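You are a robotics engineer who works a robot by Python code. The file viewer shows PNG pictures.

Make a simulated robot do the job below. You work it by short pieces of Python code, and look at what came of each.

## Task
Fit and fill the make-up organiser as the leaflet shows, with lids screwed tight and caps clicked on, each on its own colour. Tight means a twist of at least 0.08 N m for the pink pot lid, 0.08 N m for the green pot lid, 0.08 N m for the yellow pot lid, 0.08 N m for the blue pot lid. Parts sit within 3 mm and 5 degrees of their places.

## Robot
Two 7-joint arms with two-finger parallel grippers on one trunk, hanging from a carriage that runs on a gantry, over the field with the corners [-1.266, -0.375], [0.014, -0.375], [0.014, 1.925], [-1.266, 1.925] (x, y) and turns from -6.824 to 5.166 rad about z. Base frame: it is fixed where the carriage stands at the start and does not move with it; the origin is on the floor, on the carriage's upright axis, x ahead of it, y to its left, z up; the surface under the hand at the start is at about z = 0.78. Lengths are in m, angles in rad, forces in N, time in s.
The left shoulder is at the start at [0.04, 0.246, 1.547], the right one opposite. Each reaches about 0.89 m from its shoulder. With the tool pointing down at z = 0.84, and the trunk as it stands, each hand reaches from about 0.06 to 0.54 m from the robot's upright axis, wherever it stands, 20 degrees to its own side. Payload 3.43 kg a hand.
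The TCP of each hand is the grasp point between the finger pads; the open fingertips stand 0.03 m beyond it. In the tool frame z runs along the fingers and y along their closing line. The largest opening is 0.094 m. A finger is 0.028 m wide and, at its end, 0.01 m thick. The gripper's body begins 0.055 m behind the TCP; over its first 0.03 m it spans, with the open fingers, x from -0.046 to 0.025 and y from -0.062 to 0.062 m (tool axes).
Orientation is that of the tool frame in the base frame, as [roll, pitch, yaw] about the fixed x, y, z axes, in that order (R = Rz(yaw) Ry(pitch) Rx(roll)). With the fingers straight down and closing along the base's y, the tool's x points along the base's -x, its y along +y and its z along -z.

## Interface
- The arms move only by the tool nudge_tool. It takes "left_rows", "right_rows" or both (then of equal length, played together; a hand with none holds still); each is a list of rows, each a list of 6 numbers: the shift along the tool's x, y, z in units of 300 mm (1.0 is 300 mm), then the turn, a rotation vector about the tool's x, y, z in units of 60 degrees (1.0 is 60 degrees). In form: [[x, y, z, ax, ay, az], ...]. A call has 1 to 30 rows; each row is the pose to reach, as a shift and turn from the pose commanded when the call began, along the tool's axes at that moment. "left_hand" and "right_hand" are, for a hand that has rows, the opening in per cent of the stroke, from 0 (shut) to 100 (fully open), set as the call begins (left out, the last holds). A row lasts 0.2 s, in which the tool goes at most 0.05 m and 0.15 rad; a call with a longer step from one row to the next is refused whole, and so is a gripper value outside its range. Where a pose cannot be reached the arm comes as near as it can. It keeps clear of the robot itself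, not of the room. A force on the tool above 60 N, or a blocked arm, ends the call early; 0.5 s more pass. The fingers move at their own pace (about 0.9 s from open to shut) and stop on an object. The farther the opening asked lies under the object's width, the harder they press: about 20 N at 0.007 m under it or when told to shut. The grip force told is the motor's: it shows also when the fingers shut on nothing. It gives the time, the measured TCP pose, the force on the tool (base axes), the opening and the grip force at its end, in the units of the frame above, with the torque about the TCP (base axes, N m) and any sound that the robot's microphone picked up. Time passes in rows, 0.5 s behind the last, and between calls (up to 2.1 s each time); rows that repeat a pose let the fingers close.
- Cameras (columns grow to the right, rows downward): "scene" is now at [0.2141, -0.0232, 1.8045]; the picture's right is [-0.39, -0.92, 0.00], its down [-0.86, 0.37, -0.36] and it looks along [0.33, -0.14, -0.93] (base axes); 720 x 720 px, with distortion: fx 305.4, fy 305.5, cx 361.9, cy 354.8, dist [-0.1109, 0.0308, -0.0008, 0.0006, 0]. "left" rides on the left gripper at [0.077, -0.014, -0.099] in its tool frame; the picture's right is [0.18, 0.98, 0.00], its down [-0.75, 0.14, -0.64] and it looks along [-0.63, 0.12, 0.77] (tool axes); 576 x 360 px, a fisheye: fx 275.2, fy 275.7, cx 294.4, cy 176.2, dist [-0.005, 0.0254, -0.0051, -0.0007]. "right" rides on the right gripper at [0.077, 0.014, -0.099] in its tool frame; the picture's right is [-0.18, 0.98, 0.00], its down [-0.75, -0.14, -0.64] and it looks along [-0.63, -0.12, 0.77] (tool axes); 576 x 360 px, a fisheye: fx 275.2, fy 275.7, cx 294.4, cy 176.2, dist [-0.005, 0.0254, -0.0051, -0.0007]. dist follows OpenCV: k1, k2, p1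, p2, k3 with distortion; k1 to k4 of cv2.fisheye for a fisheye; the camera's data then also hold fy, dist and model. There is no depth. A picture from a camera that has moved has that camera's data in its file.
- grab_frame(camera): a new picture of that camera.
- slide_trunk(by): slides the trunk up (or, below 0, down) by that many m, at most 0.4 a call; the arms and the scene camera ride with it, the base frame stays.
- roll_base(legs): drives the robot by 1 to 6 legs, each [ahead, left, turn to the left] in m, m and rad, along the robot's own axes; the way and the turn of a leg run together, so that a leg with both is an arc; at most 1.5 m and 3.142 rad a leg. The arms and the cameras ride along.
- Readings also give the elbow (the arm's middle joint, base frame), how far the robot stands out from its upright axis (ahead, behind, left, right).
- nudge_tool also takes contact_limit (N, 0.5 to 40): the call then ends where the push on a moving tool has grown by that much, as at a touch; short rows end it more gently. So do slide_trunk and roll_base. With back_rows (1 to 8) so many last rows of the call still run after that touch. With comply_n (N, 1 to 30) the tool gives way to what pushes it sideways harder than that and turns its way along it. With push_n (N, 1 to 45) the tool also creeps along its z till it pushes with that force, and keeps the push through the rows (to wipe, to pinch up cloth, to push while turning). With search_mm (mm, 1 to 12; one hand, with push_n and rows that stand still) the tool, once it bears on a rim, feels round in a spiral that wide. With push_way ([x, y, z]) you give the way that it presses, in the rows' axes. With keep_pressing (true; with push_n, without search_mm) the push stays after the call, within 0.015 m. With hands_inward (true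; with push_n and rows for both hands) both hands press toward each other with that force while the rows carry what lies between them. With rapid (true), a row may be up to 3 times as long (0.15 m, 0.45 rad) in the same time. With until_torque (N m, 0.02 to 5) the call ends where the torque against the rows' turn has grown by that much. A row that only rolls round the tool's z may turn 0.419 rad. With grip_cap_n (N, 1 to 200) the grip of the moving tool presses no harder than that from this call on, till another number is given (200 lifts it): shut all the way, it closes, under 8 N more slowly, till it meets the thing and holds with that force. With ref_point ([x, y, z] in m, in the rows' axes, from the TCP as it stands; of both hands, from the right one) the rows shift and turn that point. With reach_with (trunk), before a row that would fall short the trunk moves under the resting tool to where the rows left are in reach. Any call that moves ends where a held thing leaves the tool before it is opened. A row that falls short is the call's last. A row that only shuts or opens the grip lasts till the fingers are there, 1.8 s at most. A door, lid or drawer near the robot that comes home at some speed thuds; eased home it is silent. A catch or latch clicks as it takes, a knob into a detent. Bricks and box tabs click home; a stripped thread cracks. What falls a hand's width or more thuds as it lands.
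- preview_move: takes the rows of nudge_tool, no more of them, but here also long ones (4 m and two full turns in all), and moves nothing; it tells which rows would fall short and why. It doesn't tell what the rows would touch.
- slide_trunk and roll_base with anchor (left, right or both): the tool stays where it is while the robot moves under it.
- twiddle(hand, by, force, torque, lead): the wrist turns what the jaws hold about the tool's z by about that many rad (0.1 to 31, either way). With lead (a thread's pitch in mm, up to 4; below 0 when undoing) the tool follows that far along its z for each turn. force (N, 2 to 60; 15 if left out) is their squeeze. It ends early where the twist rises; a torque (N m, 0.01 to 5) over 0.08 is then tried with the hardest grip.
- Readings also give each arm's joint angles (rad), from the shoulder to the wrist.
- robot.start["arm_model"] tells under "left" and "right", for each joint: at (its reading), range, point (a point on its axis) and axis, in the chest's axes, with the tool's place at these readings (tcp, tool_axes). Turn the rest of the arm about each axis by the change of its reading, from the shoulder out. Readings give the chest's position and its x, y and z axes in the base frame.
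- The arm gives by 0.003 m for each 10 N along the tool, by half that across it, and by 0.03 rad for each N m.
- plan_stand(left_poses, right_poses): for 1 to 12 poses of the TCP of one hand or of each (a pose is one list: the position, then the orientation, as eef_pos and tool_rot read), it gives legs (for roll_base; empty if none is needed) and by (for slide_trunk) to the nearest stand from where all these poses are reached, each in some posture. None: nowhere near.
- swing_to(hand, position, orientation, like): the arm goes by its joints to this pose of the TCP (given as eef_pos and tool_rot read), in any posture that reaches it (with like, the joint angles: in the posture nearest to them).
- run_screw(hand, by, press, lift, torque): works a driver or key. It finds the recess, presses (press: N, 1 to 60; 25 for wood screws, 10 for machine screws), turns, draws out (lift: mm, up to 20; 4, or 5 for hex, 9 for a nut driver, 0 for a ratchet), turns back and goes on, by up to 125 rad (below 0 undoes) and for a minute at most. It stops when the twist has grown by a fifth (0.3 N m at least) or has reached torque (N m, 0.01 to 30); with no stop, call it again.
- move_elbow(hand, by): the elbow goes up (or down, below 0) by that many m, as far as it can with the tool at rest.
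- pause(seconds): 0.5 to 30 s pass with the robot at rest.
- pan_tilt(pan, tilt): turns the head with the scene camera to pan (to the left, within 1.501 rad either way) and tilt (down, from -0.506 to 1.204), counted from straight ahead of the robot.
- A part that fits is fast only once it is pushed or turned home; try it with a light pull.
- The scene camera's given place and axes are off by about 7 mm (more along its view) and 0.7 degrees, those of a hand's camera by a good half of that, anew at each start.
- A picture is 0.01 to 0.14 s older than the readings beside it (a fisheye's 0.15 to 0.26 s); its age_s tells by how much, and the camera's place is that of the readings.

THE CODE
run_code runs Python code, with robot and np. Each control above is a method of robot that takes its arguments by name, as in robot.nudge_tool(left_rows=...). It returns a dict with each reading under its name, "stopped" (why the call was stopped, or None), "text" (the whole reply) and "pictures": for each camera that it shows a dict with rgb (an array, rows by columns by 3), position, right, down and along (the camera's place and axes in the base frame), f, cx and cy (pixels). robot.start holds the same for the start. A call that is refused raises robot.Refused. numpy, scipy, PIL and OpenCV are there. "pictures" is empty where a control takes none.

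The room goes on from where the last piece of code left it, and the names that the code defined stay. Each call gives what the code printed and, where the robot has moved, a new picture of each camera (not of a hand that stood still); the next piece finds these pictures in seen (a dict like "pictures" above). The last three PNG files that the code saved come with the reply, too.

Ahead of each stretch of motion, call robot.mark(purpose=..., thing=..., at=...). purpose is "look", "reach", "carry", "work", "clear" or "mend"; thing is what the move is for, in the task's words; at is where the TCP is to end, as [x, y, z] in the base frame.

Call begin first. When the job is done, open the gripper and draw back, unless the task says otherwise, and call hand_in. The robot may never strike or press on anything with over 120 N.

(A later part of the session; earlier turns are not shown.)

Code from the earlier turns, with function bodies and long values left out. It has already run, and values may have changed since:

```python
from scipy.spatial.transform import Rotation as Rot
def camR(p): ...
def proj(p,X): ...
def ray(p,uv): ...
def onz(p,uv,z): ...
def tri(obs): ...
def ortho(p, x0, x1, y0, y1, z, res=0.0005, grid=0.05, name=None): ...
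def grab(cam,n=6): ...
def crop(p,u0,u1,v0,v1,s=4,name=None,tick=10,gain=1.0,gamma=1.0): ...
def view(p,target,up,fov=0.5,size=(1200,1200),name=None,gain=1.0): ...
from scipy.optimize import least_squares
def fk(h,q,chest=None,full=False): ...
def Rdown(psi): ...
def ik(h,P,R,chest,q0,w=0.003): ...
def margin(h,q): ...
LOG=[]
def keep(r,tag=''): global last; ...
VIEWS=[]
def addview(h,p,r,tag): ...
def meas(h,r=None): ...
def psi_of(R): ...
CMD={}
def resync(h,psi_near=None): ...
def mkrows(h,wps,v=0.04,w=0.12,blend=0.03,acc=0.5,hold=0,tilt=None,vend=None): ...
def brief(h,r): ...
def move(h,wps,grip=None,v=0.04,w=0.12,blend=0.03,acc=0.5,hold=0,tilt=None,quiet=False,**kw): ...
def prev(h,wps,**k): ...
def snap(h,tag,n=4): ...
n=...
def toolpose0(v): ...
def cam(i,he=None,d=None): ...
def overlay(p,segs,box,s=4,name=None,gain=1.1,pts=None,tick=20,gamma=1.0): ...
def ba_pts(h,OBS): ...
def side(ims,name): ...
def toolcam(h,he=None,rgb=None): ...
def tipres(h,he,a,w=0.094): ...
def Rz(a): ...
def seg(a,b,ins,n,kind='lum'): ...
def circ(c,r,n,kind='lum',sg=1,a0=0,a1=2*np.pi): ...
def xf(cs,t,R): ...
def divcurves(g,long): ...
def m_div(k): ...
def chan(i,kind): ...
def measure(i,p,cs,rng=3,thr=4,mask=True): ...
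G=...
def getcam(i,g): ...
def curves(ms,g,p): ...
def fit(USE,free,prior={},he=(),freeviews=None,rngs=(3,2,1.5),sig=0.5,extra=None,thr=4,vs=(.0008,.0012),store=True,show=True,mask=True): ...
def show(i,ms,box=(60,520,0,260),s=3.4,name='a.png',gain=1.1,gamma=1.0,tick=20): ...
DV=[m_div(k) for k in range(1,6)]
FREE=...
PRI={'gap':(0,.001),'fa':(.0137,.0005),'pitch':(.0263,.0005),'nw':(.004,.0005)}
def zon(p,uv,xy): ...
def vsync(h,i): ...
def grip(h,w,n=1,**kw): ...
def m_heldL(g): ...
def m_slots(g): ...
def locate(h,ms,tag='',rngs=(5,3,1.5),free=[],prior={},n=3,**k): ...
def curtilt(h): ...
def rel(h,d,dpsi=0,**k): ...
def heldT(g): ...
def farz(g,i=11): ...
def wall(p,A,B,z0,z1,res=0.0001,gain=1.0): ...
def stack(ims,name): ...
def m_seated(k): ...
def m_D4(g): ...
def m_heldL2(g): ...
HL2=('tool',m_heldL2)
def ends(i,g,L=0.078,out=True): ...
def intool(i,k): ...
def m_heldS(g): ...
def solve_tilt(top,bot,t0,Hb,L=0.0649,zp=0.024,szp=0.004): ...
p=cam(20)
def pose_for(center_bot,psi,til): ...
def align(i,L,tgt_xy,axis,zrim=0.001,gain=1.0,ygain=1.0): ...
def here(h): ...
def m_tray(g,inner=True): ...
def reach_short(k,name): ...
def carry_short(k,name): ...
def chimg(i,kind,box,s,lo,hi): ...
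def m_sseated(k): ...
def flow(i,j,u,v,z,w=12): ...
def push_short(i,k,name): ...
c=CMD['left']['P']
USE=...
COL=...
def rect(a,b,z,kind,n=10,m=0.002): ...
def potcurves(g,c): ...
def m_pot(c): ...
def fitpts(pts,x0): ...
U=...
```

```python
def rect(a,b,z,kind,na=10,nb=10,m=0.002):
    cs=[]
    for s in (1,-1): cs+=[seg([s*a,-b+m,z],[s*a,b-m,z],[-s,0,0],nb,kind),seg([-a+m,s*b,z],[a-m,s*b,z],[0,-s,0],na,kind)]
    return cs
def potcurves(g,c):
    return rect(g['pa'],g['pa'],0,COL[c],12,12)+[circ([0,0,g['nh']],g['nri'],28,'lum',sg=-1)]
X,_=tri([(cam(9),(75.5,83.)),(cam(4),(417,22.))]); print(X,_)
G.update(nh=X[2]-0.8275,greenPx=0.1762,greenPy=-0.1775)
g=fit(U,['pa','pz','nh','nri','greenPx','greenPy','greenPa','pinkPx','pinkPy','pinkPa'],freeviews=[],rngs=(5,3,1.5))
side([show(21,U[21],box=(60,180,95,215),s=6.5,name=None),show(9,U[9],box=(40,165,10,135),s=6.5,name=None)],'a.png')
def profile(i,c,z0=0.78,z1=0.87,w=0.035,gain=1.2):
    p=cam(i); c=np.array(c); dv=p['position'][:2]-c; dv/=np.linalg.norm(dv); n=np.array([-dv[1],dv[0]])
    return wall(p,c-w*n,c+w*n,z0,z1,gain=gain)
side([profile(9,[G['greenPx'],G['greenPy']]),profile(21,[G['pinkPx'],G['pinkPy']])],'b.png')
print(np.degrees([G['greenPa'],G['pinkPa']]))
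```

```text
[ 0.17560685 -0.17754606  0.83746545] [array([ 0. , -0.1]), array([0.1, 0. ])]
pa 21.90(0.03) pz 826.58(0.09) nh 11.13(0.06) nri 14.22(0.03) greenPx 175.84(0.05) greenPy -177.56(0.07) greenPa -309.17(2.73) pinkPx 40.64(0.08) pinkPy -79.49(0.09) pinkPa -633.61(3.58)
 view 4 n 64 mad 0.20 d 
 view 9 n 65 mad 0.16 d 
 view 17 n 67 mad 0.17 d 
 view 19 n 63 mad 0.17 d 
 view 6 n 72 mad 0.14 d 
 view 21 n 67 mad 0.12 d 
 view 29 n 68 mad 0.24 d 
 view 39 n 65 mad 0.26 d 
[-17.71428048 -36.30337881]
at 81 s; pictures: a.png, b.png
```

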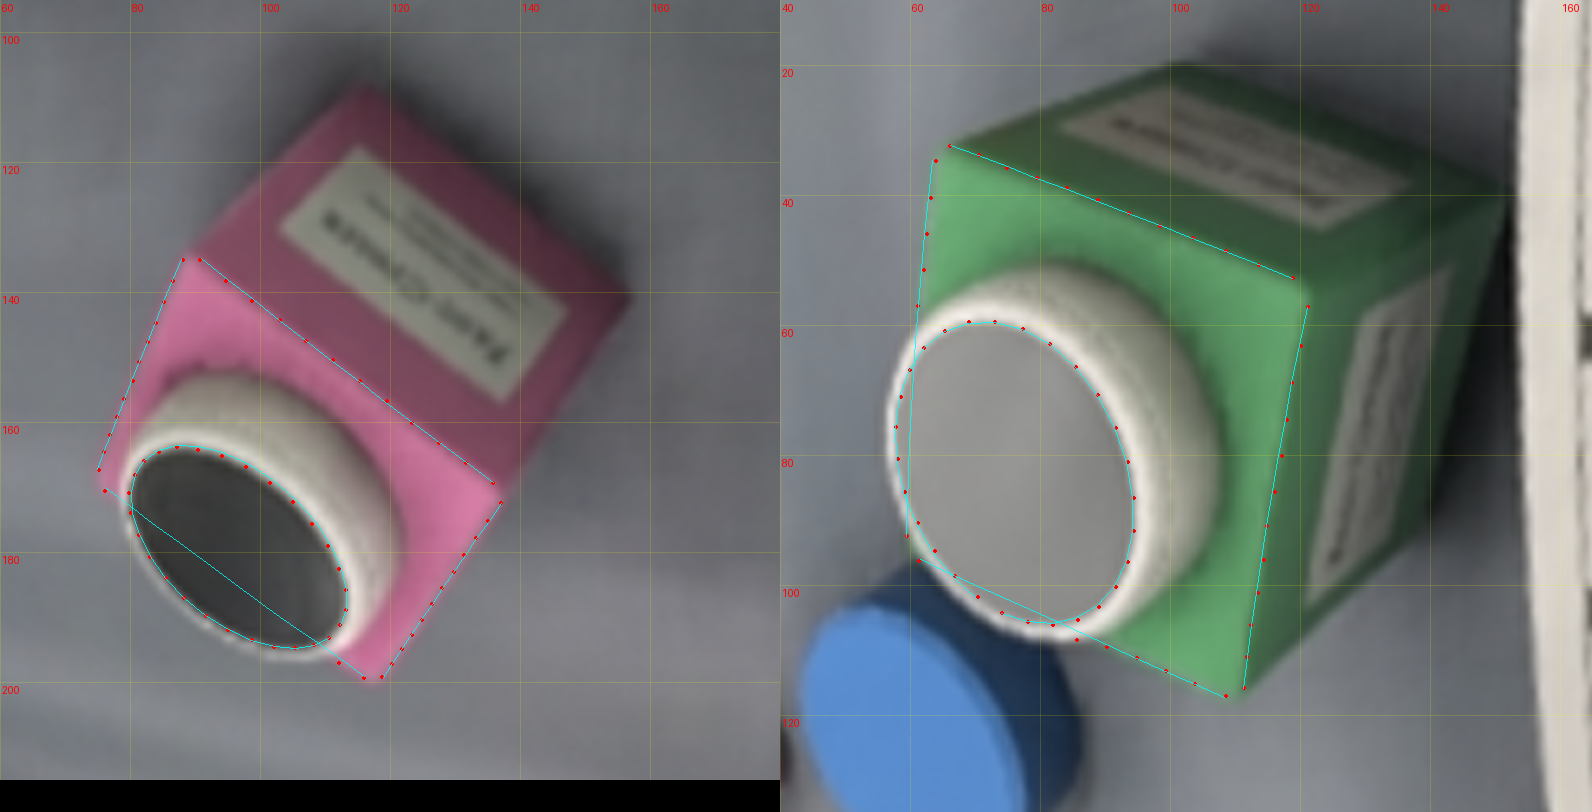

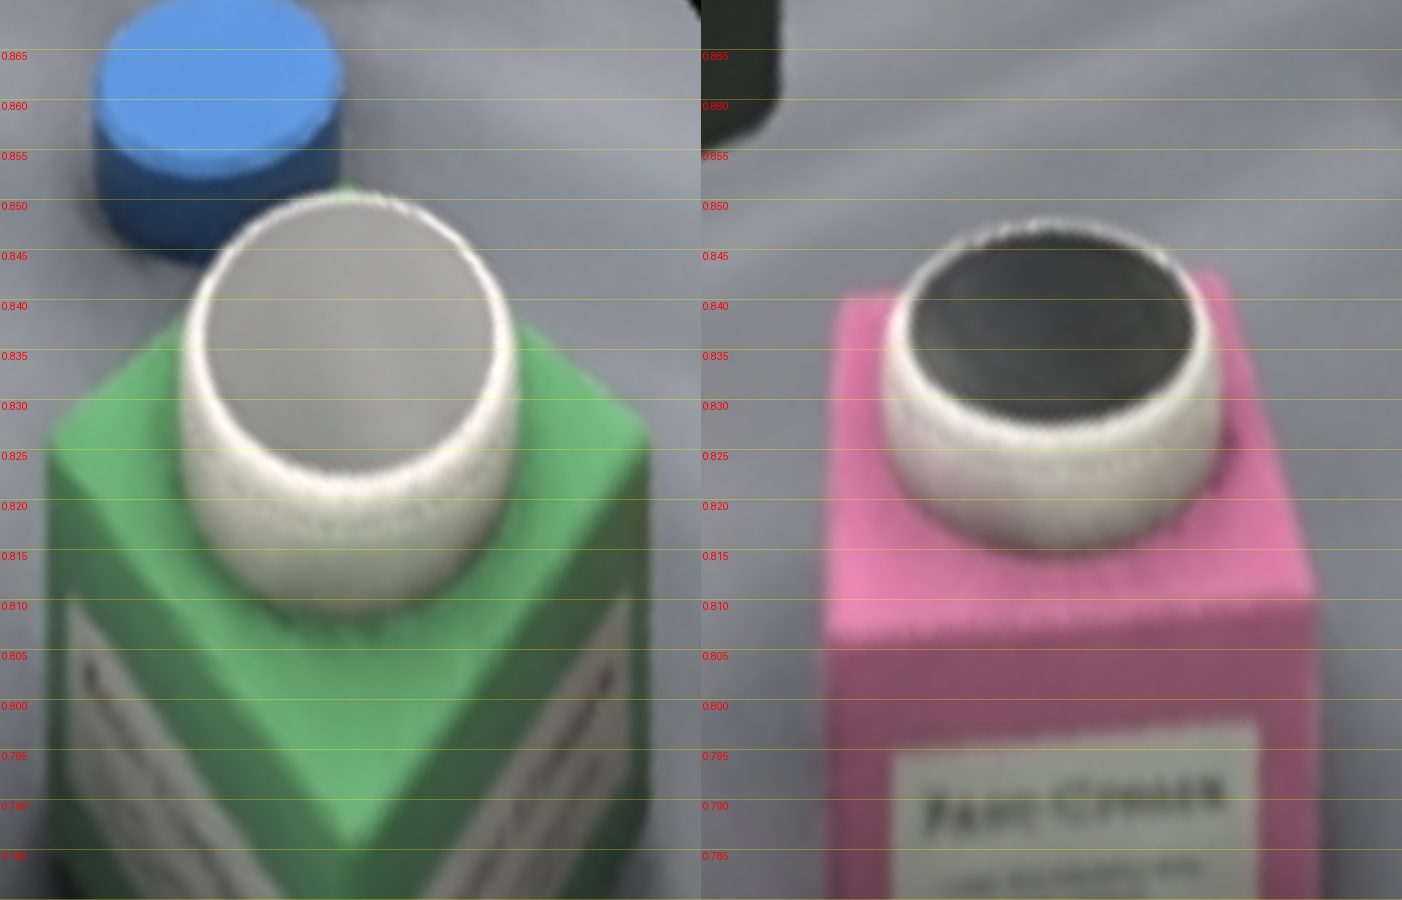

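```python
G['mz']=0.7875; G['fz']=G['tz']-0.0212
def cell(ix,iy): # ix: +2,+1,-1,-2 from +x to -x; iy: +1 front, 0 middle, -1 back
    x={2:0.0513,1:0.01305}[abs(ix)]*np.sign(ix); y=0.0382*iy
    return (Rz(G['ta'])@[x,y,0]+[G['tx'],G['ty'],0])[:2]
vsync('left',39)
robot.mark(purpose='clear',thing='third short divider',at=[0.22,-0.029,0.88])
r=grip('left',0.014)
c=CMD['left']['P']; ps=np.degrees(G['greenPa'])-90
tgt=[G['greenPx'],G['greenPy'],G['pz']+0.0215]
robot.mark(purpose='reach',thing='green pot',at=tgt)
r=move('left',[(c[0],c[1],0.868,-90)],v=0.03,quiet=True) if False else None
# the fingers may open only once they are above the dividers
def move2(h,wps,split,grip,**k):
    pass
prev('left',[(c[0],c[1],0.885,-90),(tgt[0],tgt[1],0.885,ps),(*tgt,ps)],v=0.035,blend=0.02)
```

```text
vsync [-0.  -0.2 -0.6] [0.5 0.2 0.1]
t 82.2 left pos [ 0.2196 -0.03    0.8382] psi -89.76 err mm [0.1 0.2 0.6] rot mrad [-0. -0. -0.] 
  F [-0.4, 0.0, 0.0] M [-0.01, 0.0, -0.01] w 0.0144 gf 0.0 q [-0.489, 0.265, -0.541, 1.946, 0.251, -1.393, -0.126] elb [0.2444, 0.3156, 1.1219] chest 1.4272 
  ["left joints allow a turn about the tool's z of: [5.585, -2.094]", 'stops so far: 1']
9 every row is in reach
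at 82 s; pictures: scene, left
```

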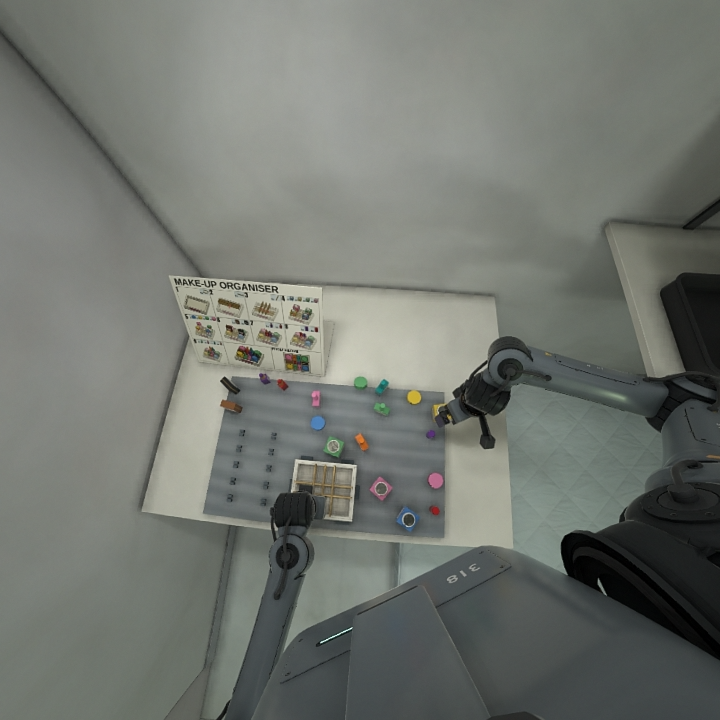

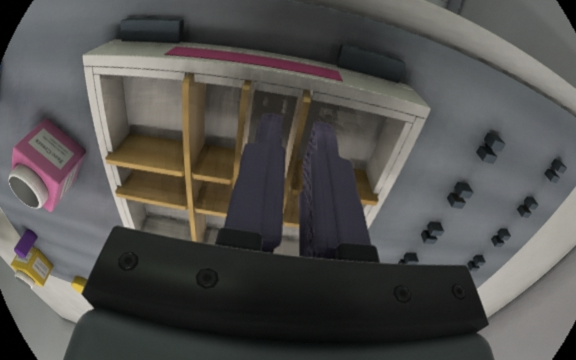

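```python
robot.mark(purpose='clear',thing='third short divider',at=[c[0],c[1],0.872])
r=move('left',[(c[0],c[1],0.872,-90)],v=0.035,acc=0.7,quiet=True)
robot.mark(purpose='reach',thing='green pot',at=tgt)
r=move('left',[(c[0]-0.015,c[1]-0.05,0.887,-95),(tgt[0],tgt[1],0.885,ps),(*tgt,ps)],grip=0.064,v=0.035,blend=0.018)
def toolrel(i,X): p=cam(i); return p['R'].T@(np.array(X)-p['P'])
i=locate('left',[m_tray,m_pot('green')]); print(toolrel(i,[G['greenPx'],G['greenPy'],G['pz']])*1e3)
show(i,[m_tray,m_pot('green')],box=(100,500,0,240),s=4)
```

```text
t 85.1 left pos [ 0.1752 -0.1775  0.848 ] psi -107.92 err mm [-0.6  0.1 -0.1] rot mrad [ 5. -0. -4.] 
  F [0.1, 0.2, 0.3] M [0.0, -0.01, 0.01] w 0.0638 gf 0.0 q [-0.096, 0.07, -0.682, 1.641, 0.112, -1.527, -0.218] elb [0.238, 0.1728, 1.0866] chest 1.4272 
  ["left joints allow a turn about the tool's z of: [5.411, -2.443]", 'stops so far: 1']

 view 40 n 68 mad 0.09 d [ 0.3 -0.8 -1.  -0.1 -0.1 -1. ]
 -> 40 [ 0.1754 -0.178   0.8472] psi -107.97 z axis [    1.1     6.2 -1000. ] vs cmd [-0.47 -0.46 -0.85]
[ 0.45779617  0.32234006 20.65227893]
at 85 s; pictures: scene, left, a.png
```

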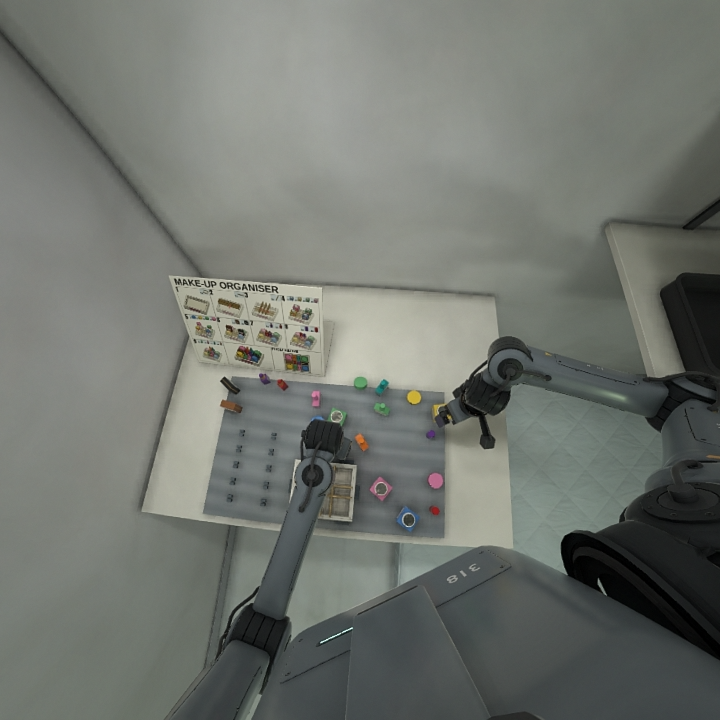

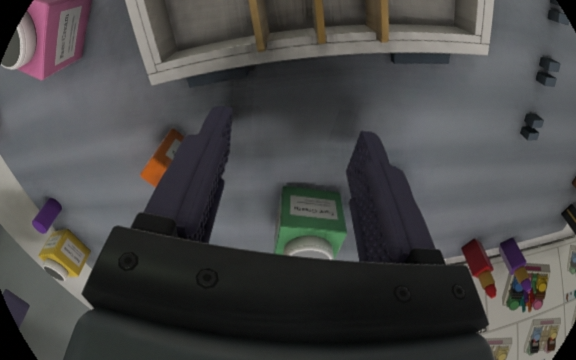

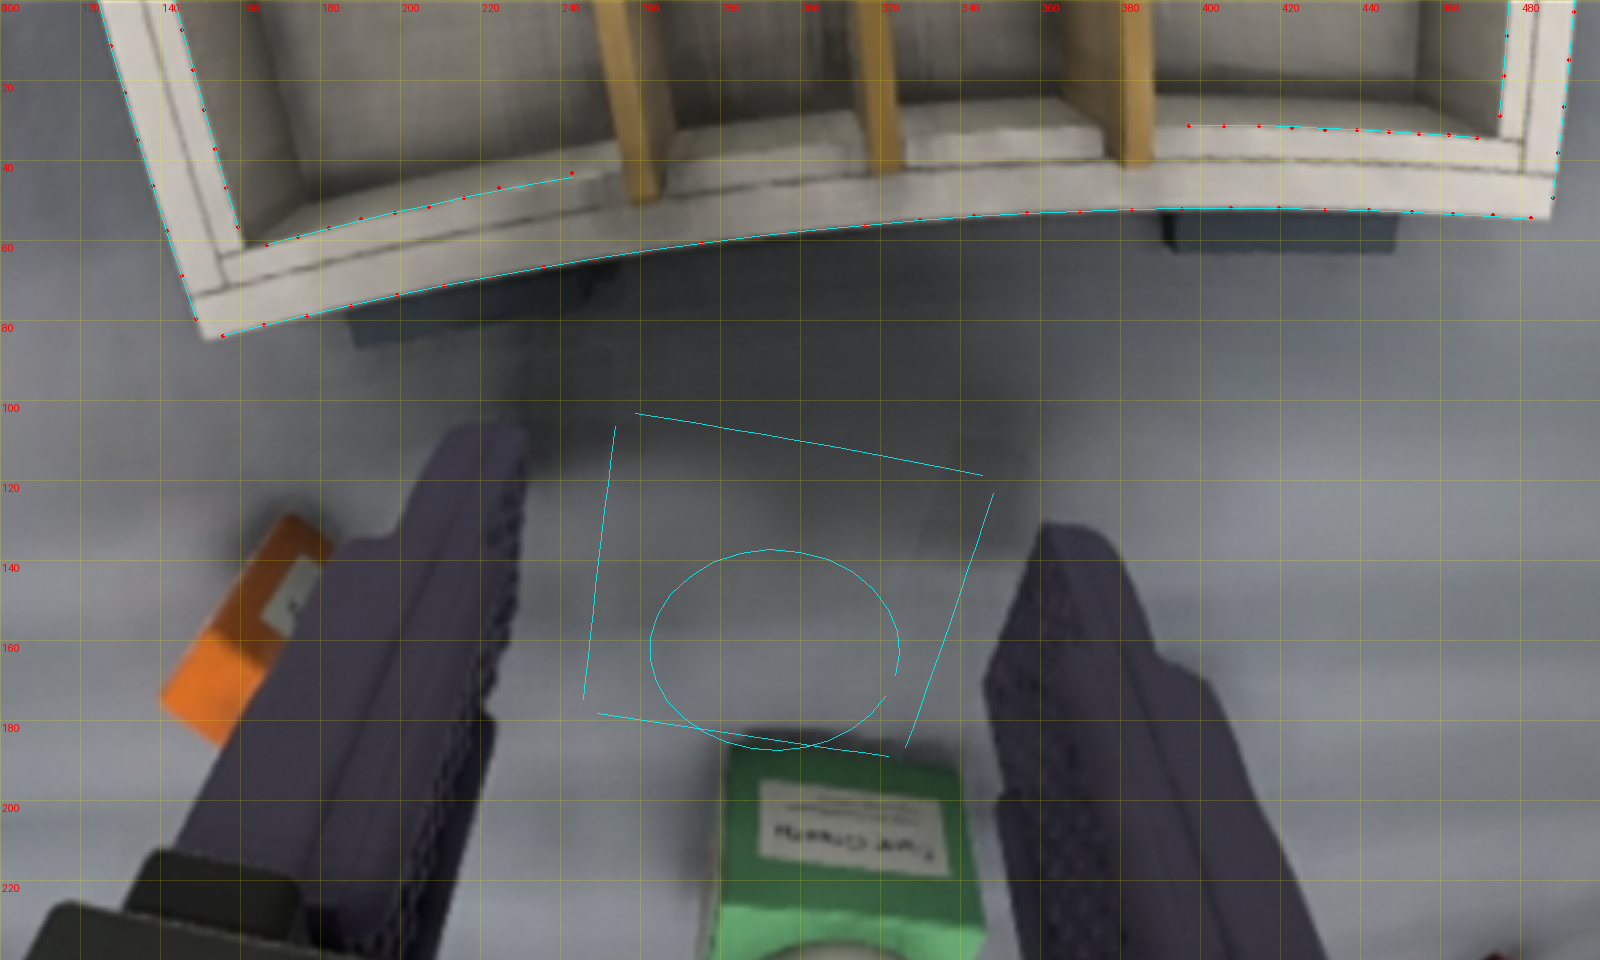

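```python
for tag,r_ in LOG[-3:]: print(r_['t'],r_['left_eef_pos'],r_['left_ft_force'],r_['stopped'],[l for l in r_['text'].split('\n') if 'sound' in l or 'heard' in l])
p=cam(40)
A=onz(p,np.array([280,226.]),G['pz']); B=onz(p,np.array([346.5,232.]),G['pz']); print(A,B,np.linalg.norm(A-B))
a=np.arctan2(*(B-A)[1::-1]); ctr=(A+B)/2+0.0219*np.array([np.sin(a),-np.cos(a),0]); print(ctr,np.degrees(a))
G.update(greenPx=ctr[0],greenPy=ctr[1],greenPa=a)
def sidecurves(g,c,h=None):
    a=g['pa'];h=g['pz']-g['mz']; cs=[]
    for s in (1,-1): cs.append(seg([s*a,a,-0.002],[s*a,a,-h+.002],[-s,0,0],10,COL[c]))
    return cs
mg=lambda g: xf(rect(g['pa'],g['pa'],0,COL['green'],12,12)+sidecurves(g,'green'),[g['greenPx'],g['greenPy'],g['pz']],Rz(g['greenPa']))
fit({40:[mg]},['greenPx','greenPy','greenPa'],freeviews=[],rngs=(3,1.5))
show(40,[mg],box=(240,390,160,270),s=8,gain=1.4)
sc=grab('scene',6); ortho(sc,-0.2,0.55,-0.45,0.06,0.80,res=0.0005,name='b.png')
```

```text
82.2 [0.2196, -0.03, 0.8382] [-0.4, 0.0, 0.0] None []
83.0 [0.2178, -0.0301, 0.8713] [0.8, 0.1, -0.5] None []
85.1 [0.1752, -0.1775, 0.848] [0.1, 0.2, 0.3] None []
[ 0.16053212 -0.23243218  0.82657573] [ 0.20217575 -0.24388036  0.82657573] 0.043188575157094546
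[ 0.17554881 -0.25927287  0.82657573] -15.371362098512234
greenPx 175.34(0.21) greenPy -259.10(0.21) greenPa -277.14(11.39)
 view 40 n 33 mad 0.44 d
at 85 s; pictures: a.png, b.png
```

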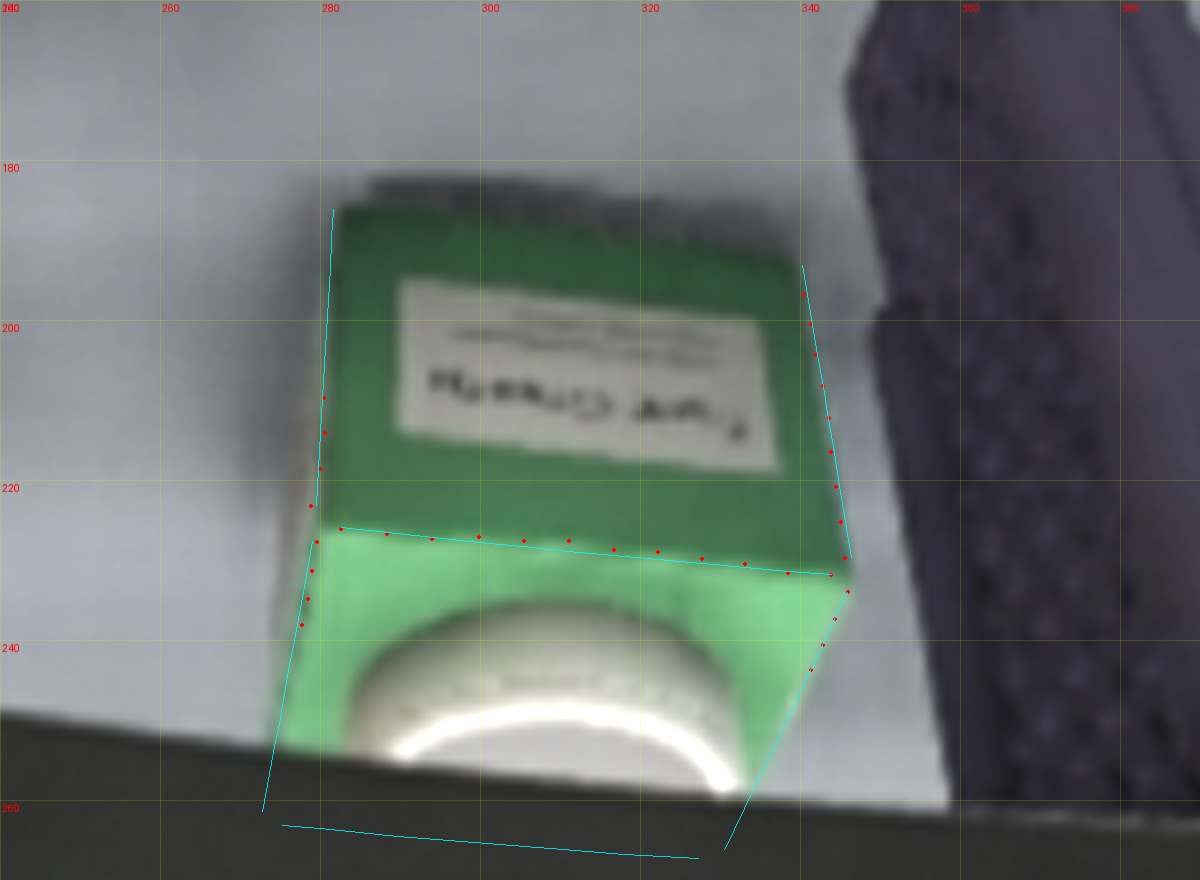

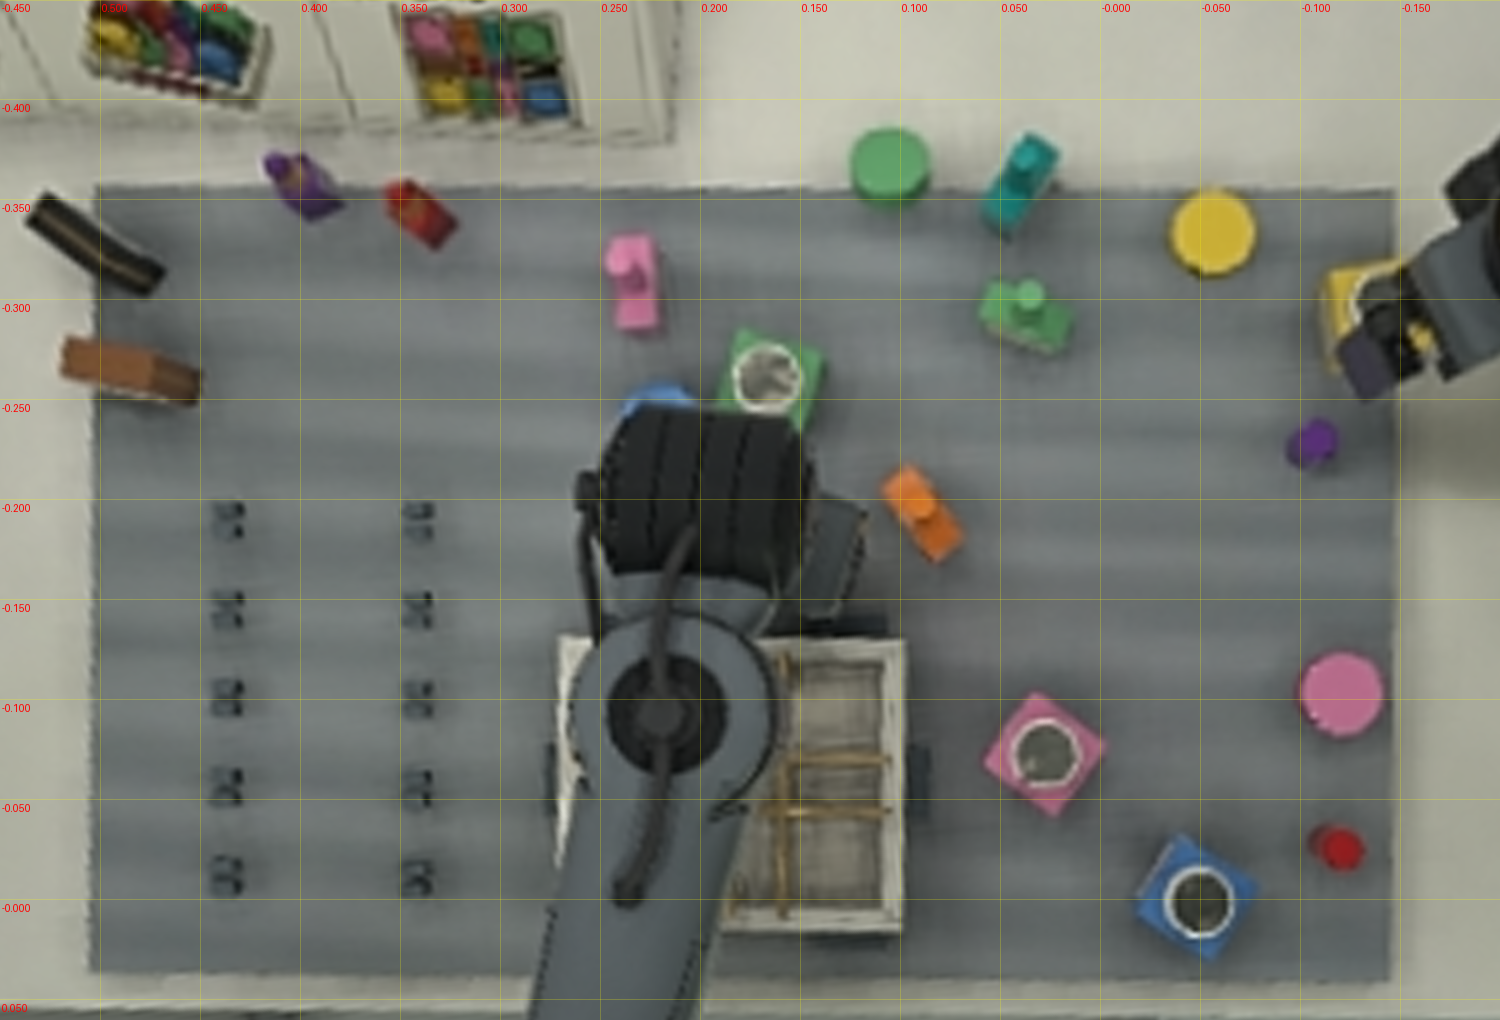

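```python
vsync('left',40)
ps=np.degrees(G['greenPa'])-90; u=np.array([np.cos(np.radians(ps)),np.sin(np.radians(ps))])
tgt=[G['greenPx'],G['greenPy'],G['pz']+0.021]
robot.mark(purpose='reach',thing='green pot',at=tgt)
r=move('left',[(tgt[0]-0.052*u[0],tgt[1]-0.052*u[1],tgt[2]+0.003,ps),(*tgt,ps)],v=0.02,blend=0.01)
i=snap('left','at green'); 
def fitobj(i,ms,free,rngs=(8,4,1.5),prior={},**k): return fit({i:ms},free,prior,freeviews=[],rngs=rngs,**k)
fitobj(i,[m_pot('green')],['greenPx','greenPy','greenPa','pz'])
print(toolrel(i,[G['greenPx'],G['greenPy'],G['pz']])*1e3,np.degrees(G['greenPa'])-90-psi_of(cam(i)['R']))
show(i,[m_pot('green')],box=(180,420,50,240),s=6)
```

```text
vsync [-0.5 -0.5 -0.9] [ 6.2 -1.  -4.4]
t 86.8 left pos [ 0.174  -0.2582  0.8504] psi -105.97 err mm [-1.3  0.9  2.8] rot mrad [ 0.  1. -2.] 
  F [-0.6, 0.2, -0.4] M [0.01, -0.04, -0.02] w 0.0638 gf 0.0 q [0.093, -0.077, -0.641, 1.386, 0.103, -1.504, -0.213] elb [0.2284, 0.096, 1.0947] chest 1.4272 
  ["left joints allow a turn about the tool's z of: [5.411, -1.222]", 'stops so far: 1']
greenPx 174.30(0.16) greenPy -251.92(0.27) greenPa -406.91(9.03) pz 837.69(0.41)
 view 41 n 24 mad 0.20 d 
[ 6.77216591 -1.29653895 12.14949553] -7.365835510014335
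at 87 s; pictures: scene, left, a.png
```

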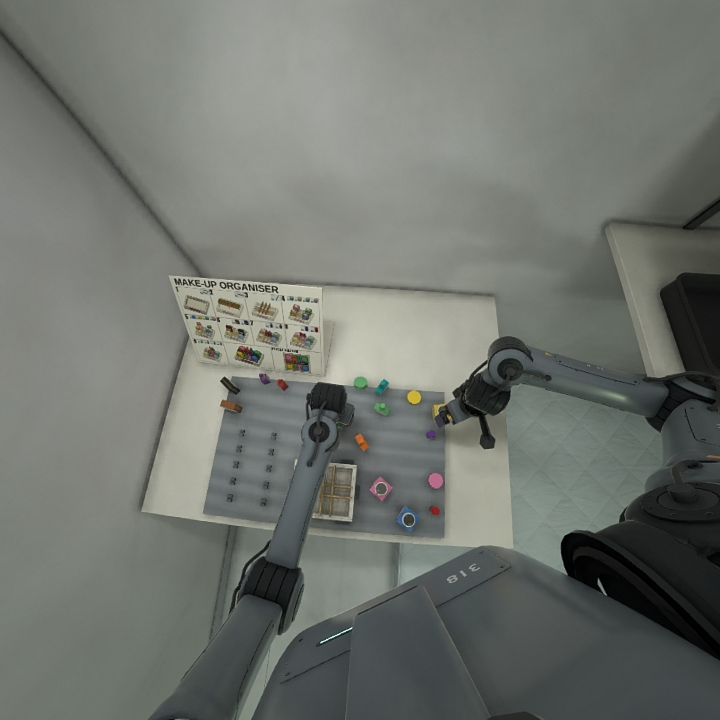

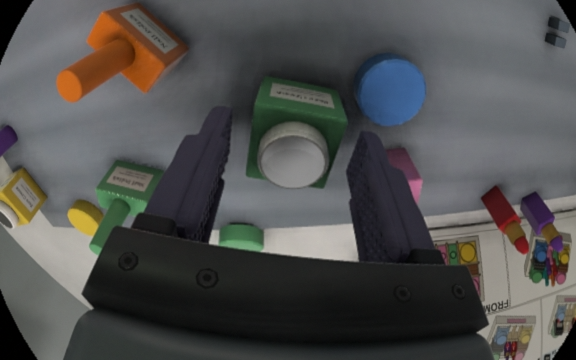

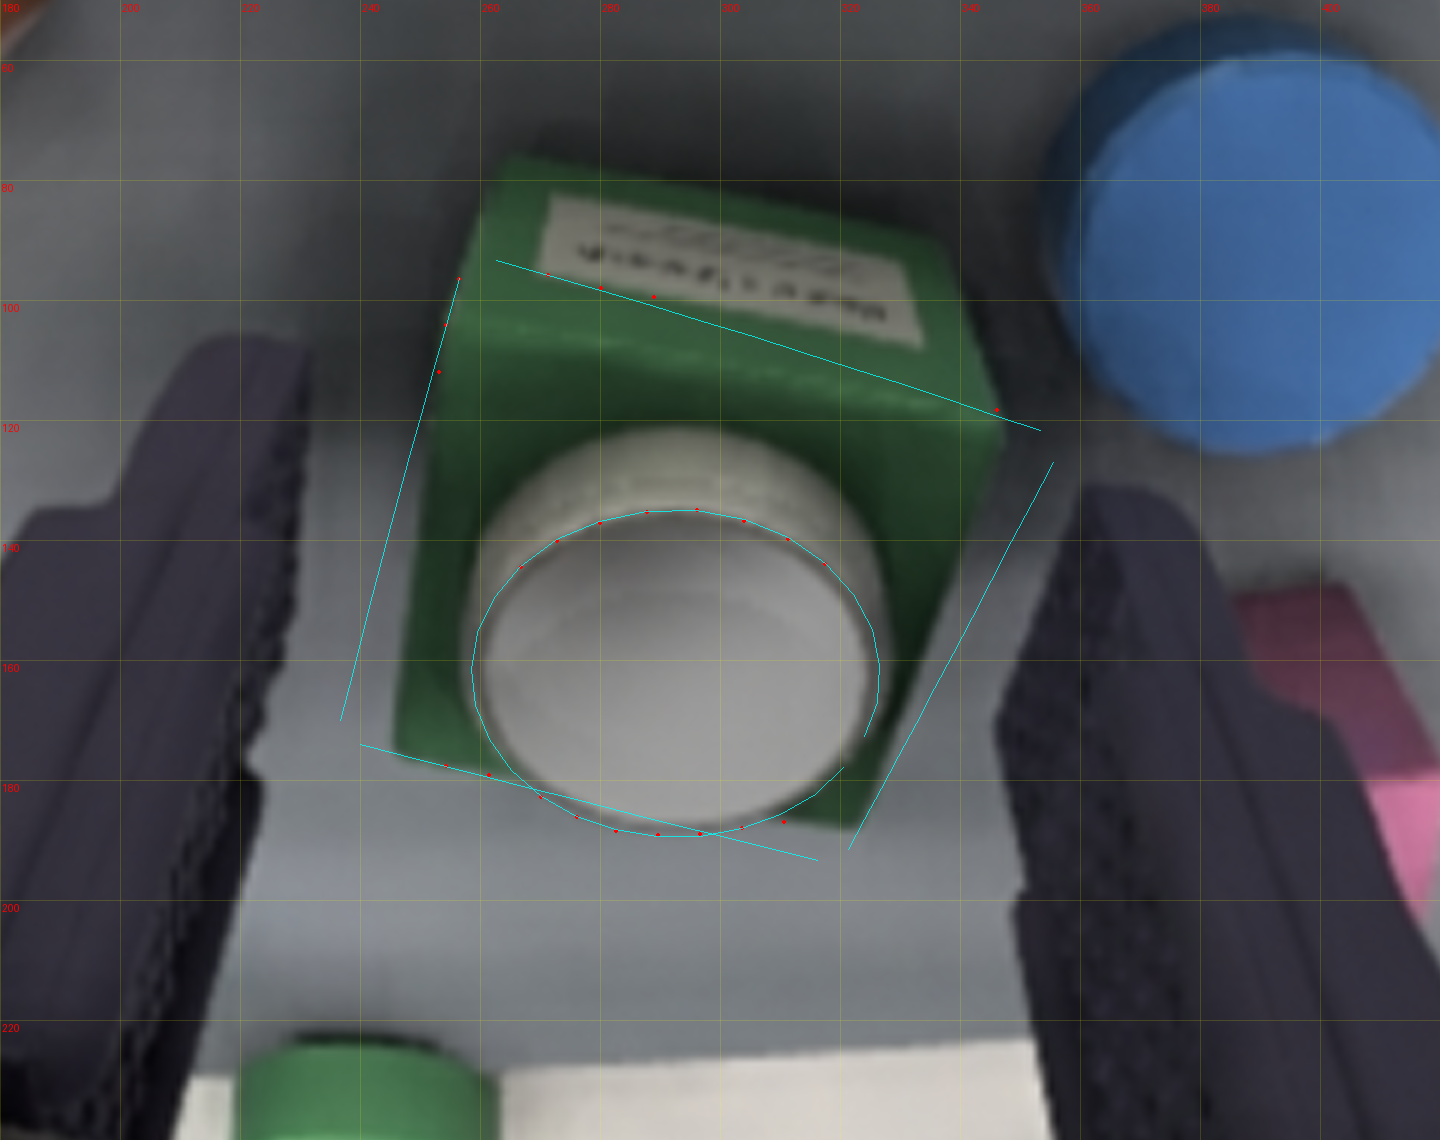

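```python
G['pz']=0.8266
_chan=chan
def chan(i,kind):
    if isinstance(kind,str) and kind.startswith('n:'):
        c=VIEWS[i].setdefault('ch',{})
        if kind not in c:
            a=np.asarray(VIEWS[i]['p']['rgb'],float); w=np.array(COL[kind[2:]],float); w=w-w.mean(); w/=np.linalg.norm(w)
            c[kind]=18*(a@w)/np.sqrt(a.sum(2)+20)
        return c[kind]
    return _chan(i,kind)
def silbox(camloc,a,b,h,kind,n=10,m=0.0025,bottom=True):
    # box with top centre at the origin, z up, in its own frame; returns a builder for its outline seen from camloc
    faces={(0,1):camloc[0]>a,(0,-1):camloc[0]<-a,(1,1):camloc[1]>b,(1,-1):camloc[1]<-b,(2,1):camloc[2]>0,(2,-1):camloc[2]<-h}
    E=[(f1,f2) for f1 in faces for f2 in faces if f1[0]!=f2[0] and faces[f1] and not faces[f2] and (bottom or f2!=(2,-1))]
    def build(a,b,h):
        hs=np.array([a,b,h/2]); cs=[]
        for f1,f2 in E:
            k=3-f1[0]-f2[0]; P=np.zeros(3); P[f1[0]]=f1[1]*hs[f1[0]]; P[f2[0]]=f2[1]*hs[f2[0]]; P[2]-=h/2
            d=np.zeros(3); d[k]=hs[k]-m; ins=np.zeros(3); ins[f2[0]]=-f2[1]; ins[f1[0]]=-f1[1]
            cs.append(seg(P-d,P+d,ins,n,kind))
        return cs
    return build
def silcyl(camloc,r,h,kind,n=14,bottom=True,top=True):
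    a0=np.arctan2(camloc[1],camloc[0]); d=np.hypot(camloc[0],camloc[1]); t=np.arccos(min(0.999,r/d)) if d>r else 0
    def build(r,h):
        cs=[]
        if top: cs.append(circ([0,0,0],r,n+4,kind,a0=a0+t+.1,a1=a0+2*np.pi-t))
        if bottom and t>0.3: cs.append(circ([0,0,-h],r,n,kind,a0=a0-t+.15,a1=a0+t))
        if t>0.6:
            for s in (1,-1):
                e=np.array([np.cos(a0+s*t),np.sin(a0+s*t),0]); cs.append(seg(r*e-[0,0,.002],r*e-[0,0,h-.002],-e,6,kind))
        return cs
    return build
FL=np.diag([-1.,1,-1])  # object frame (z up, x along psi) in the tool frame
def wbox(i,n,a,b,h,kind,z=None,**k):
    z=z or n+'z'; val=lambda g,q: g[q] if isinstance(q,str) else q
    loc=Rz(-G[n+'a'])@(cam(i)['position']-[G[n+'x'],G[n+'y'],G[z]]); B=silbox(loc,val(G,a),val(G,b),val(G,h),kind,**k)
    return lambda g: xf(B(val(g,a),val(g,b),val(g,h)),[g[n+'x'],g[n+'y'],g[z]],Rz(g[n+'a']))
def wcyl(i,n,r,h,kind,z=None,**k):
    z=z or n+'z'; val=lambda g,q: g[q] if isinstance(q,str) else q
    B=silcyl(cam(i)['position']-[G[n+'x'],G[n+'y'],G[z]],val(G,r),val(G,h),kind,**k)
    return lambda g: xf(B(val(g,r),val(g,h)),[g[n+'x'],g[n+'y'],g[z]],np.eye(3))
def holdT(g): return np.array([g['hx'],g['hy'],g['hz']]),Rot.from_euler('y',g['hp']).as_matrix()@Rot.from_euler('x',g.get('hr',0)).as_matrix()@FL@Rz(g['ha'])
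def hbox(h_,a,b,h,kind,**k):
    t,R=holdT(G); B=silbox(R.T@(toolcam(h_)['position']-t),a,b,h,kind,**k)
    return ('tool',lambda g: xf(B(a,b,h),*holdT(g)))
def hcyl(h_,r,h,kind,**k):
    t,R=holdT(G); B=silcyl(R.T@(toolcam(h_)['position']-t),r,h,kind,**k)
    return ('tool',lambda g: xf(B(r,h),*holdT(g)))
G.update(greenPx=0.1753,greenPy=-0.2591,greenPa=-0.277,ph=0.039,greenPz=0.8266)
ms=[wbox(41,'greenP','pa','pa','ph','n:green')]
g=fitobj(41,ms,['greenPx','greenPy','greenPa','greenPz','ph'],prior={'greenPz':(0.8266,0.002),'ph':(0.039,0.001)},rngs=(5,3,1.5),thr=2)
print(toolrel(41,[G['greenPx'],G['greenPy'],G['greenPz']])*1e3,np.degrees(G['greenPa'])-90-psi_of(cam(41)['R']))
show(41,ms,box=(180,420,50,240),s=6,gamma=0.7)
```

```text
greenPx 173.33(0.06) greenPy -260.09(0.18) greenPa -286.42(3.91) greenPz 825.99(0.26) ph 39.16(0.46)
 view 41 n 55 mad 0.19 d 
[-1.34733426e+00  1.23990101e-02  2.38437634e+01] -0.4626531805103582
at 87 s; pictures: a.png
```

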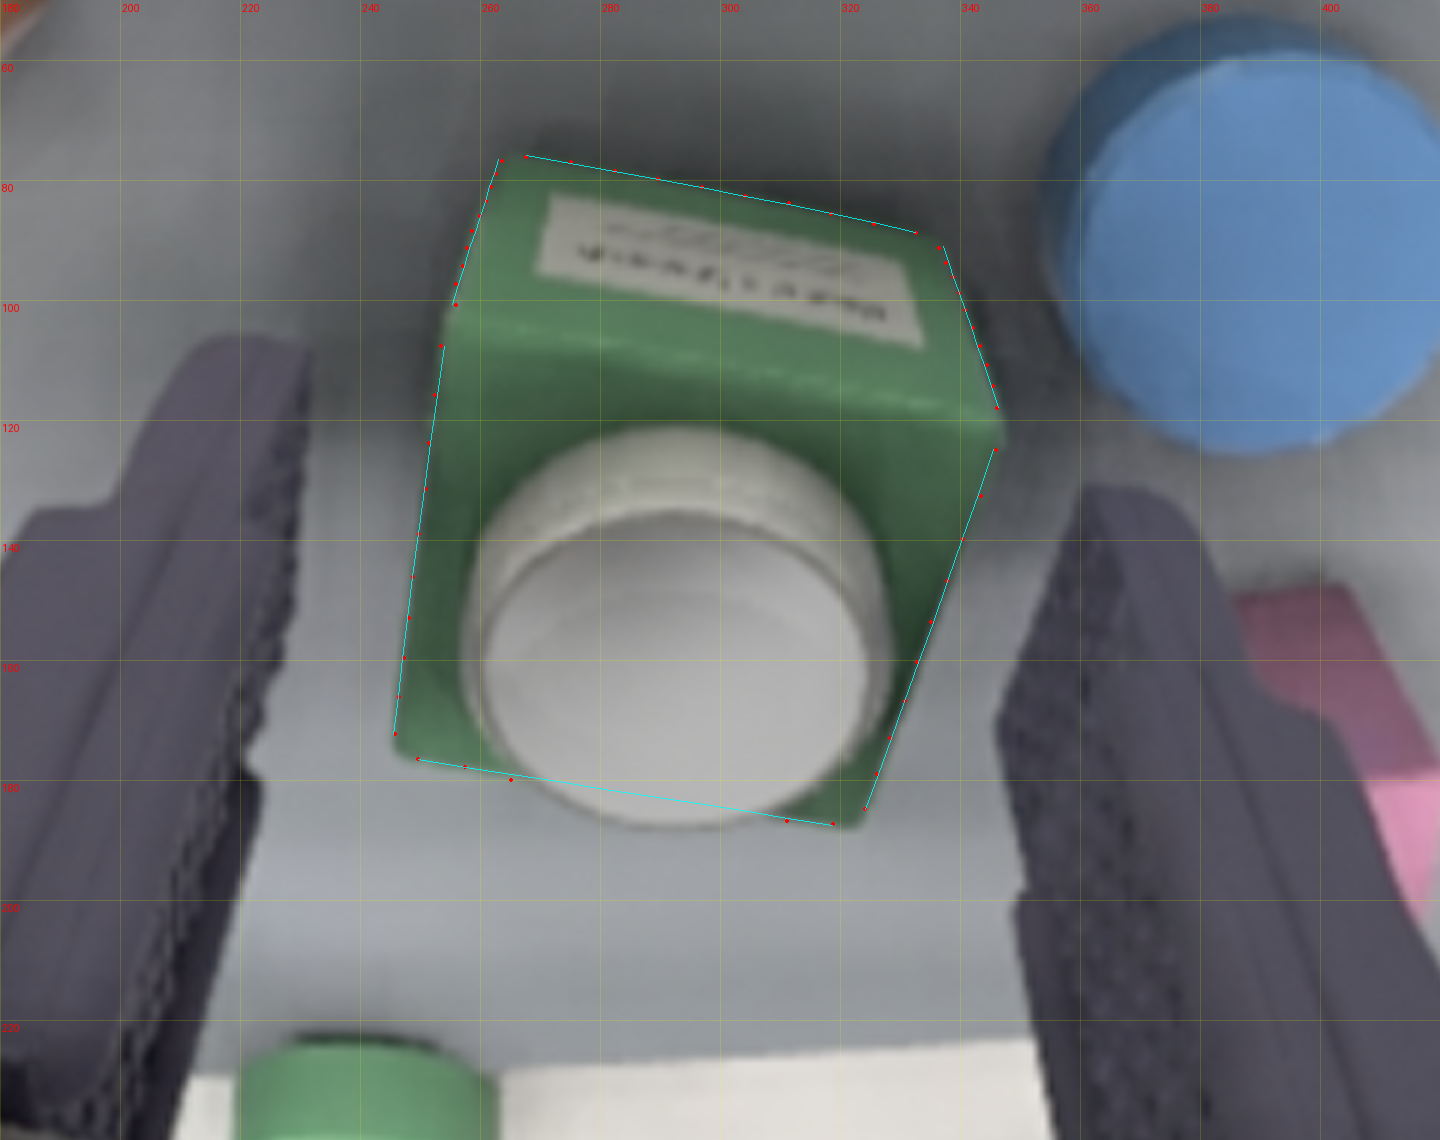

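```python
r=rel('left',[0,0,-0.003],v=0.005,hold=4,grip=0.0)
print(r['left_grip_width'])
def carry(h,name,xy,psi,zhov,zup,via=[],**k):
    c=CMD[h]['P']; p0=CMD[h]['psi']
    robot.mark(purpose='carry',thing=name,at=[xy[0],xy[1],zhov])
    k.setdefault('v',0.035); k.setdefault('w',0.13); k.setdefault('acc',0.4)
    return move(h,[(c[0],c[1],zup-0.012,p0),(c[0]+(xy[0]-c[0])*0.08,c[1]+(xy[1]-c[1])*0.08,zup,p0)]+via+[(xy[0],xy[1],zup,psi),(xy[0],xy[1],zhov,psi)],blend=0.012,**k)
G.update(hx=-0.0013,hy=0,hz=0.021,ha=0,hp=0,hr=0)
def tcp_for(xy,psi): return np.array(xy)-(Rdown(psi)@[G['hx'],G['hy'],0])[:2]
if 0.038<r['left_grip_width']<0.046:
    resync('left')
    r=carry('left','green pot',tcp_for(cell(-2,-1),-90),-90,0.890,0.908)
    i=locate('left',[m_tray])
    mh=hbox('left',G['pa'],G['pa'],0.039,'n:green')
    g=fitobj(i,[mh],['hx','hy','hz','ha','hp'],prior={'hz':(0.021,0.002),'hp':(0,0.01),'hy':(0,.0005),'ha':(0,.005)},rngs=(5,3,1.5),thr=2)
    show(i,[m_tray,mh],box=(140,500,0,240),s=4.4,gamma=0.8)
```

```text
t 88.8 left pos [ 0.1741 -0.2598  0.8487] psi -105.97 err mm [-1.2 -0.7  4.1] rot mrad [ 0.  1. -2.] 
  F [0.7, 2.5, 4.8] M [0.08, -0.07, 0.01] w 0.0433 gf 19.6 q [0.094, -0.079, -0.641, 1.381, 0.103, -1.501, -0.213] elb [0.227, 0.0946, 1.0961] chest 1.4272 
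  ["left joints allow a turn about the tool's z of: [5.411, -1.047]", 'stops so far: 1']
0.0433
t 91.2 left pos [ 0.143  -0.0985  0.8859] psi -89.99 err mm [ 0.4  1.6 -4.1] rot mrad [-5.  1.  0.] 
  F [0.1, 0.2, -0.5] M [0.01, 0.04, -0.01] w 0.0433 gf 19.9 q [-0.197, 0.264, -0.892, 1.93, 0.284, -1.597, 0.159] elb [0.2768, 0.2343, 1.0974] chest 1.4272 
  ["left joints allow a turn about the tool's z of: [4.363, -3.665]", 'stops so far: 1']

 view 42 n 85 mad 0.06 d [ 0.2  0.3  0.6 -0.4  0.1  0.5]
 -> 42 [ 0.1429 -0.0983  0.887 ] psi -89.98 z axis [-9.0e-01 -5.5e+00 -1.0e+03] vs cmd [ 0.3   1.85 -2.97]
hx -0.22(0.29) hy 0.14(0.08) hz 23.15(0.30) ha -2.74(3.61) hp 12.13(8.14)
 view 42 n 48 mad 0.42 d
at 91 s; pictures: scene, left, a.png
```

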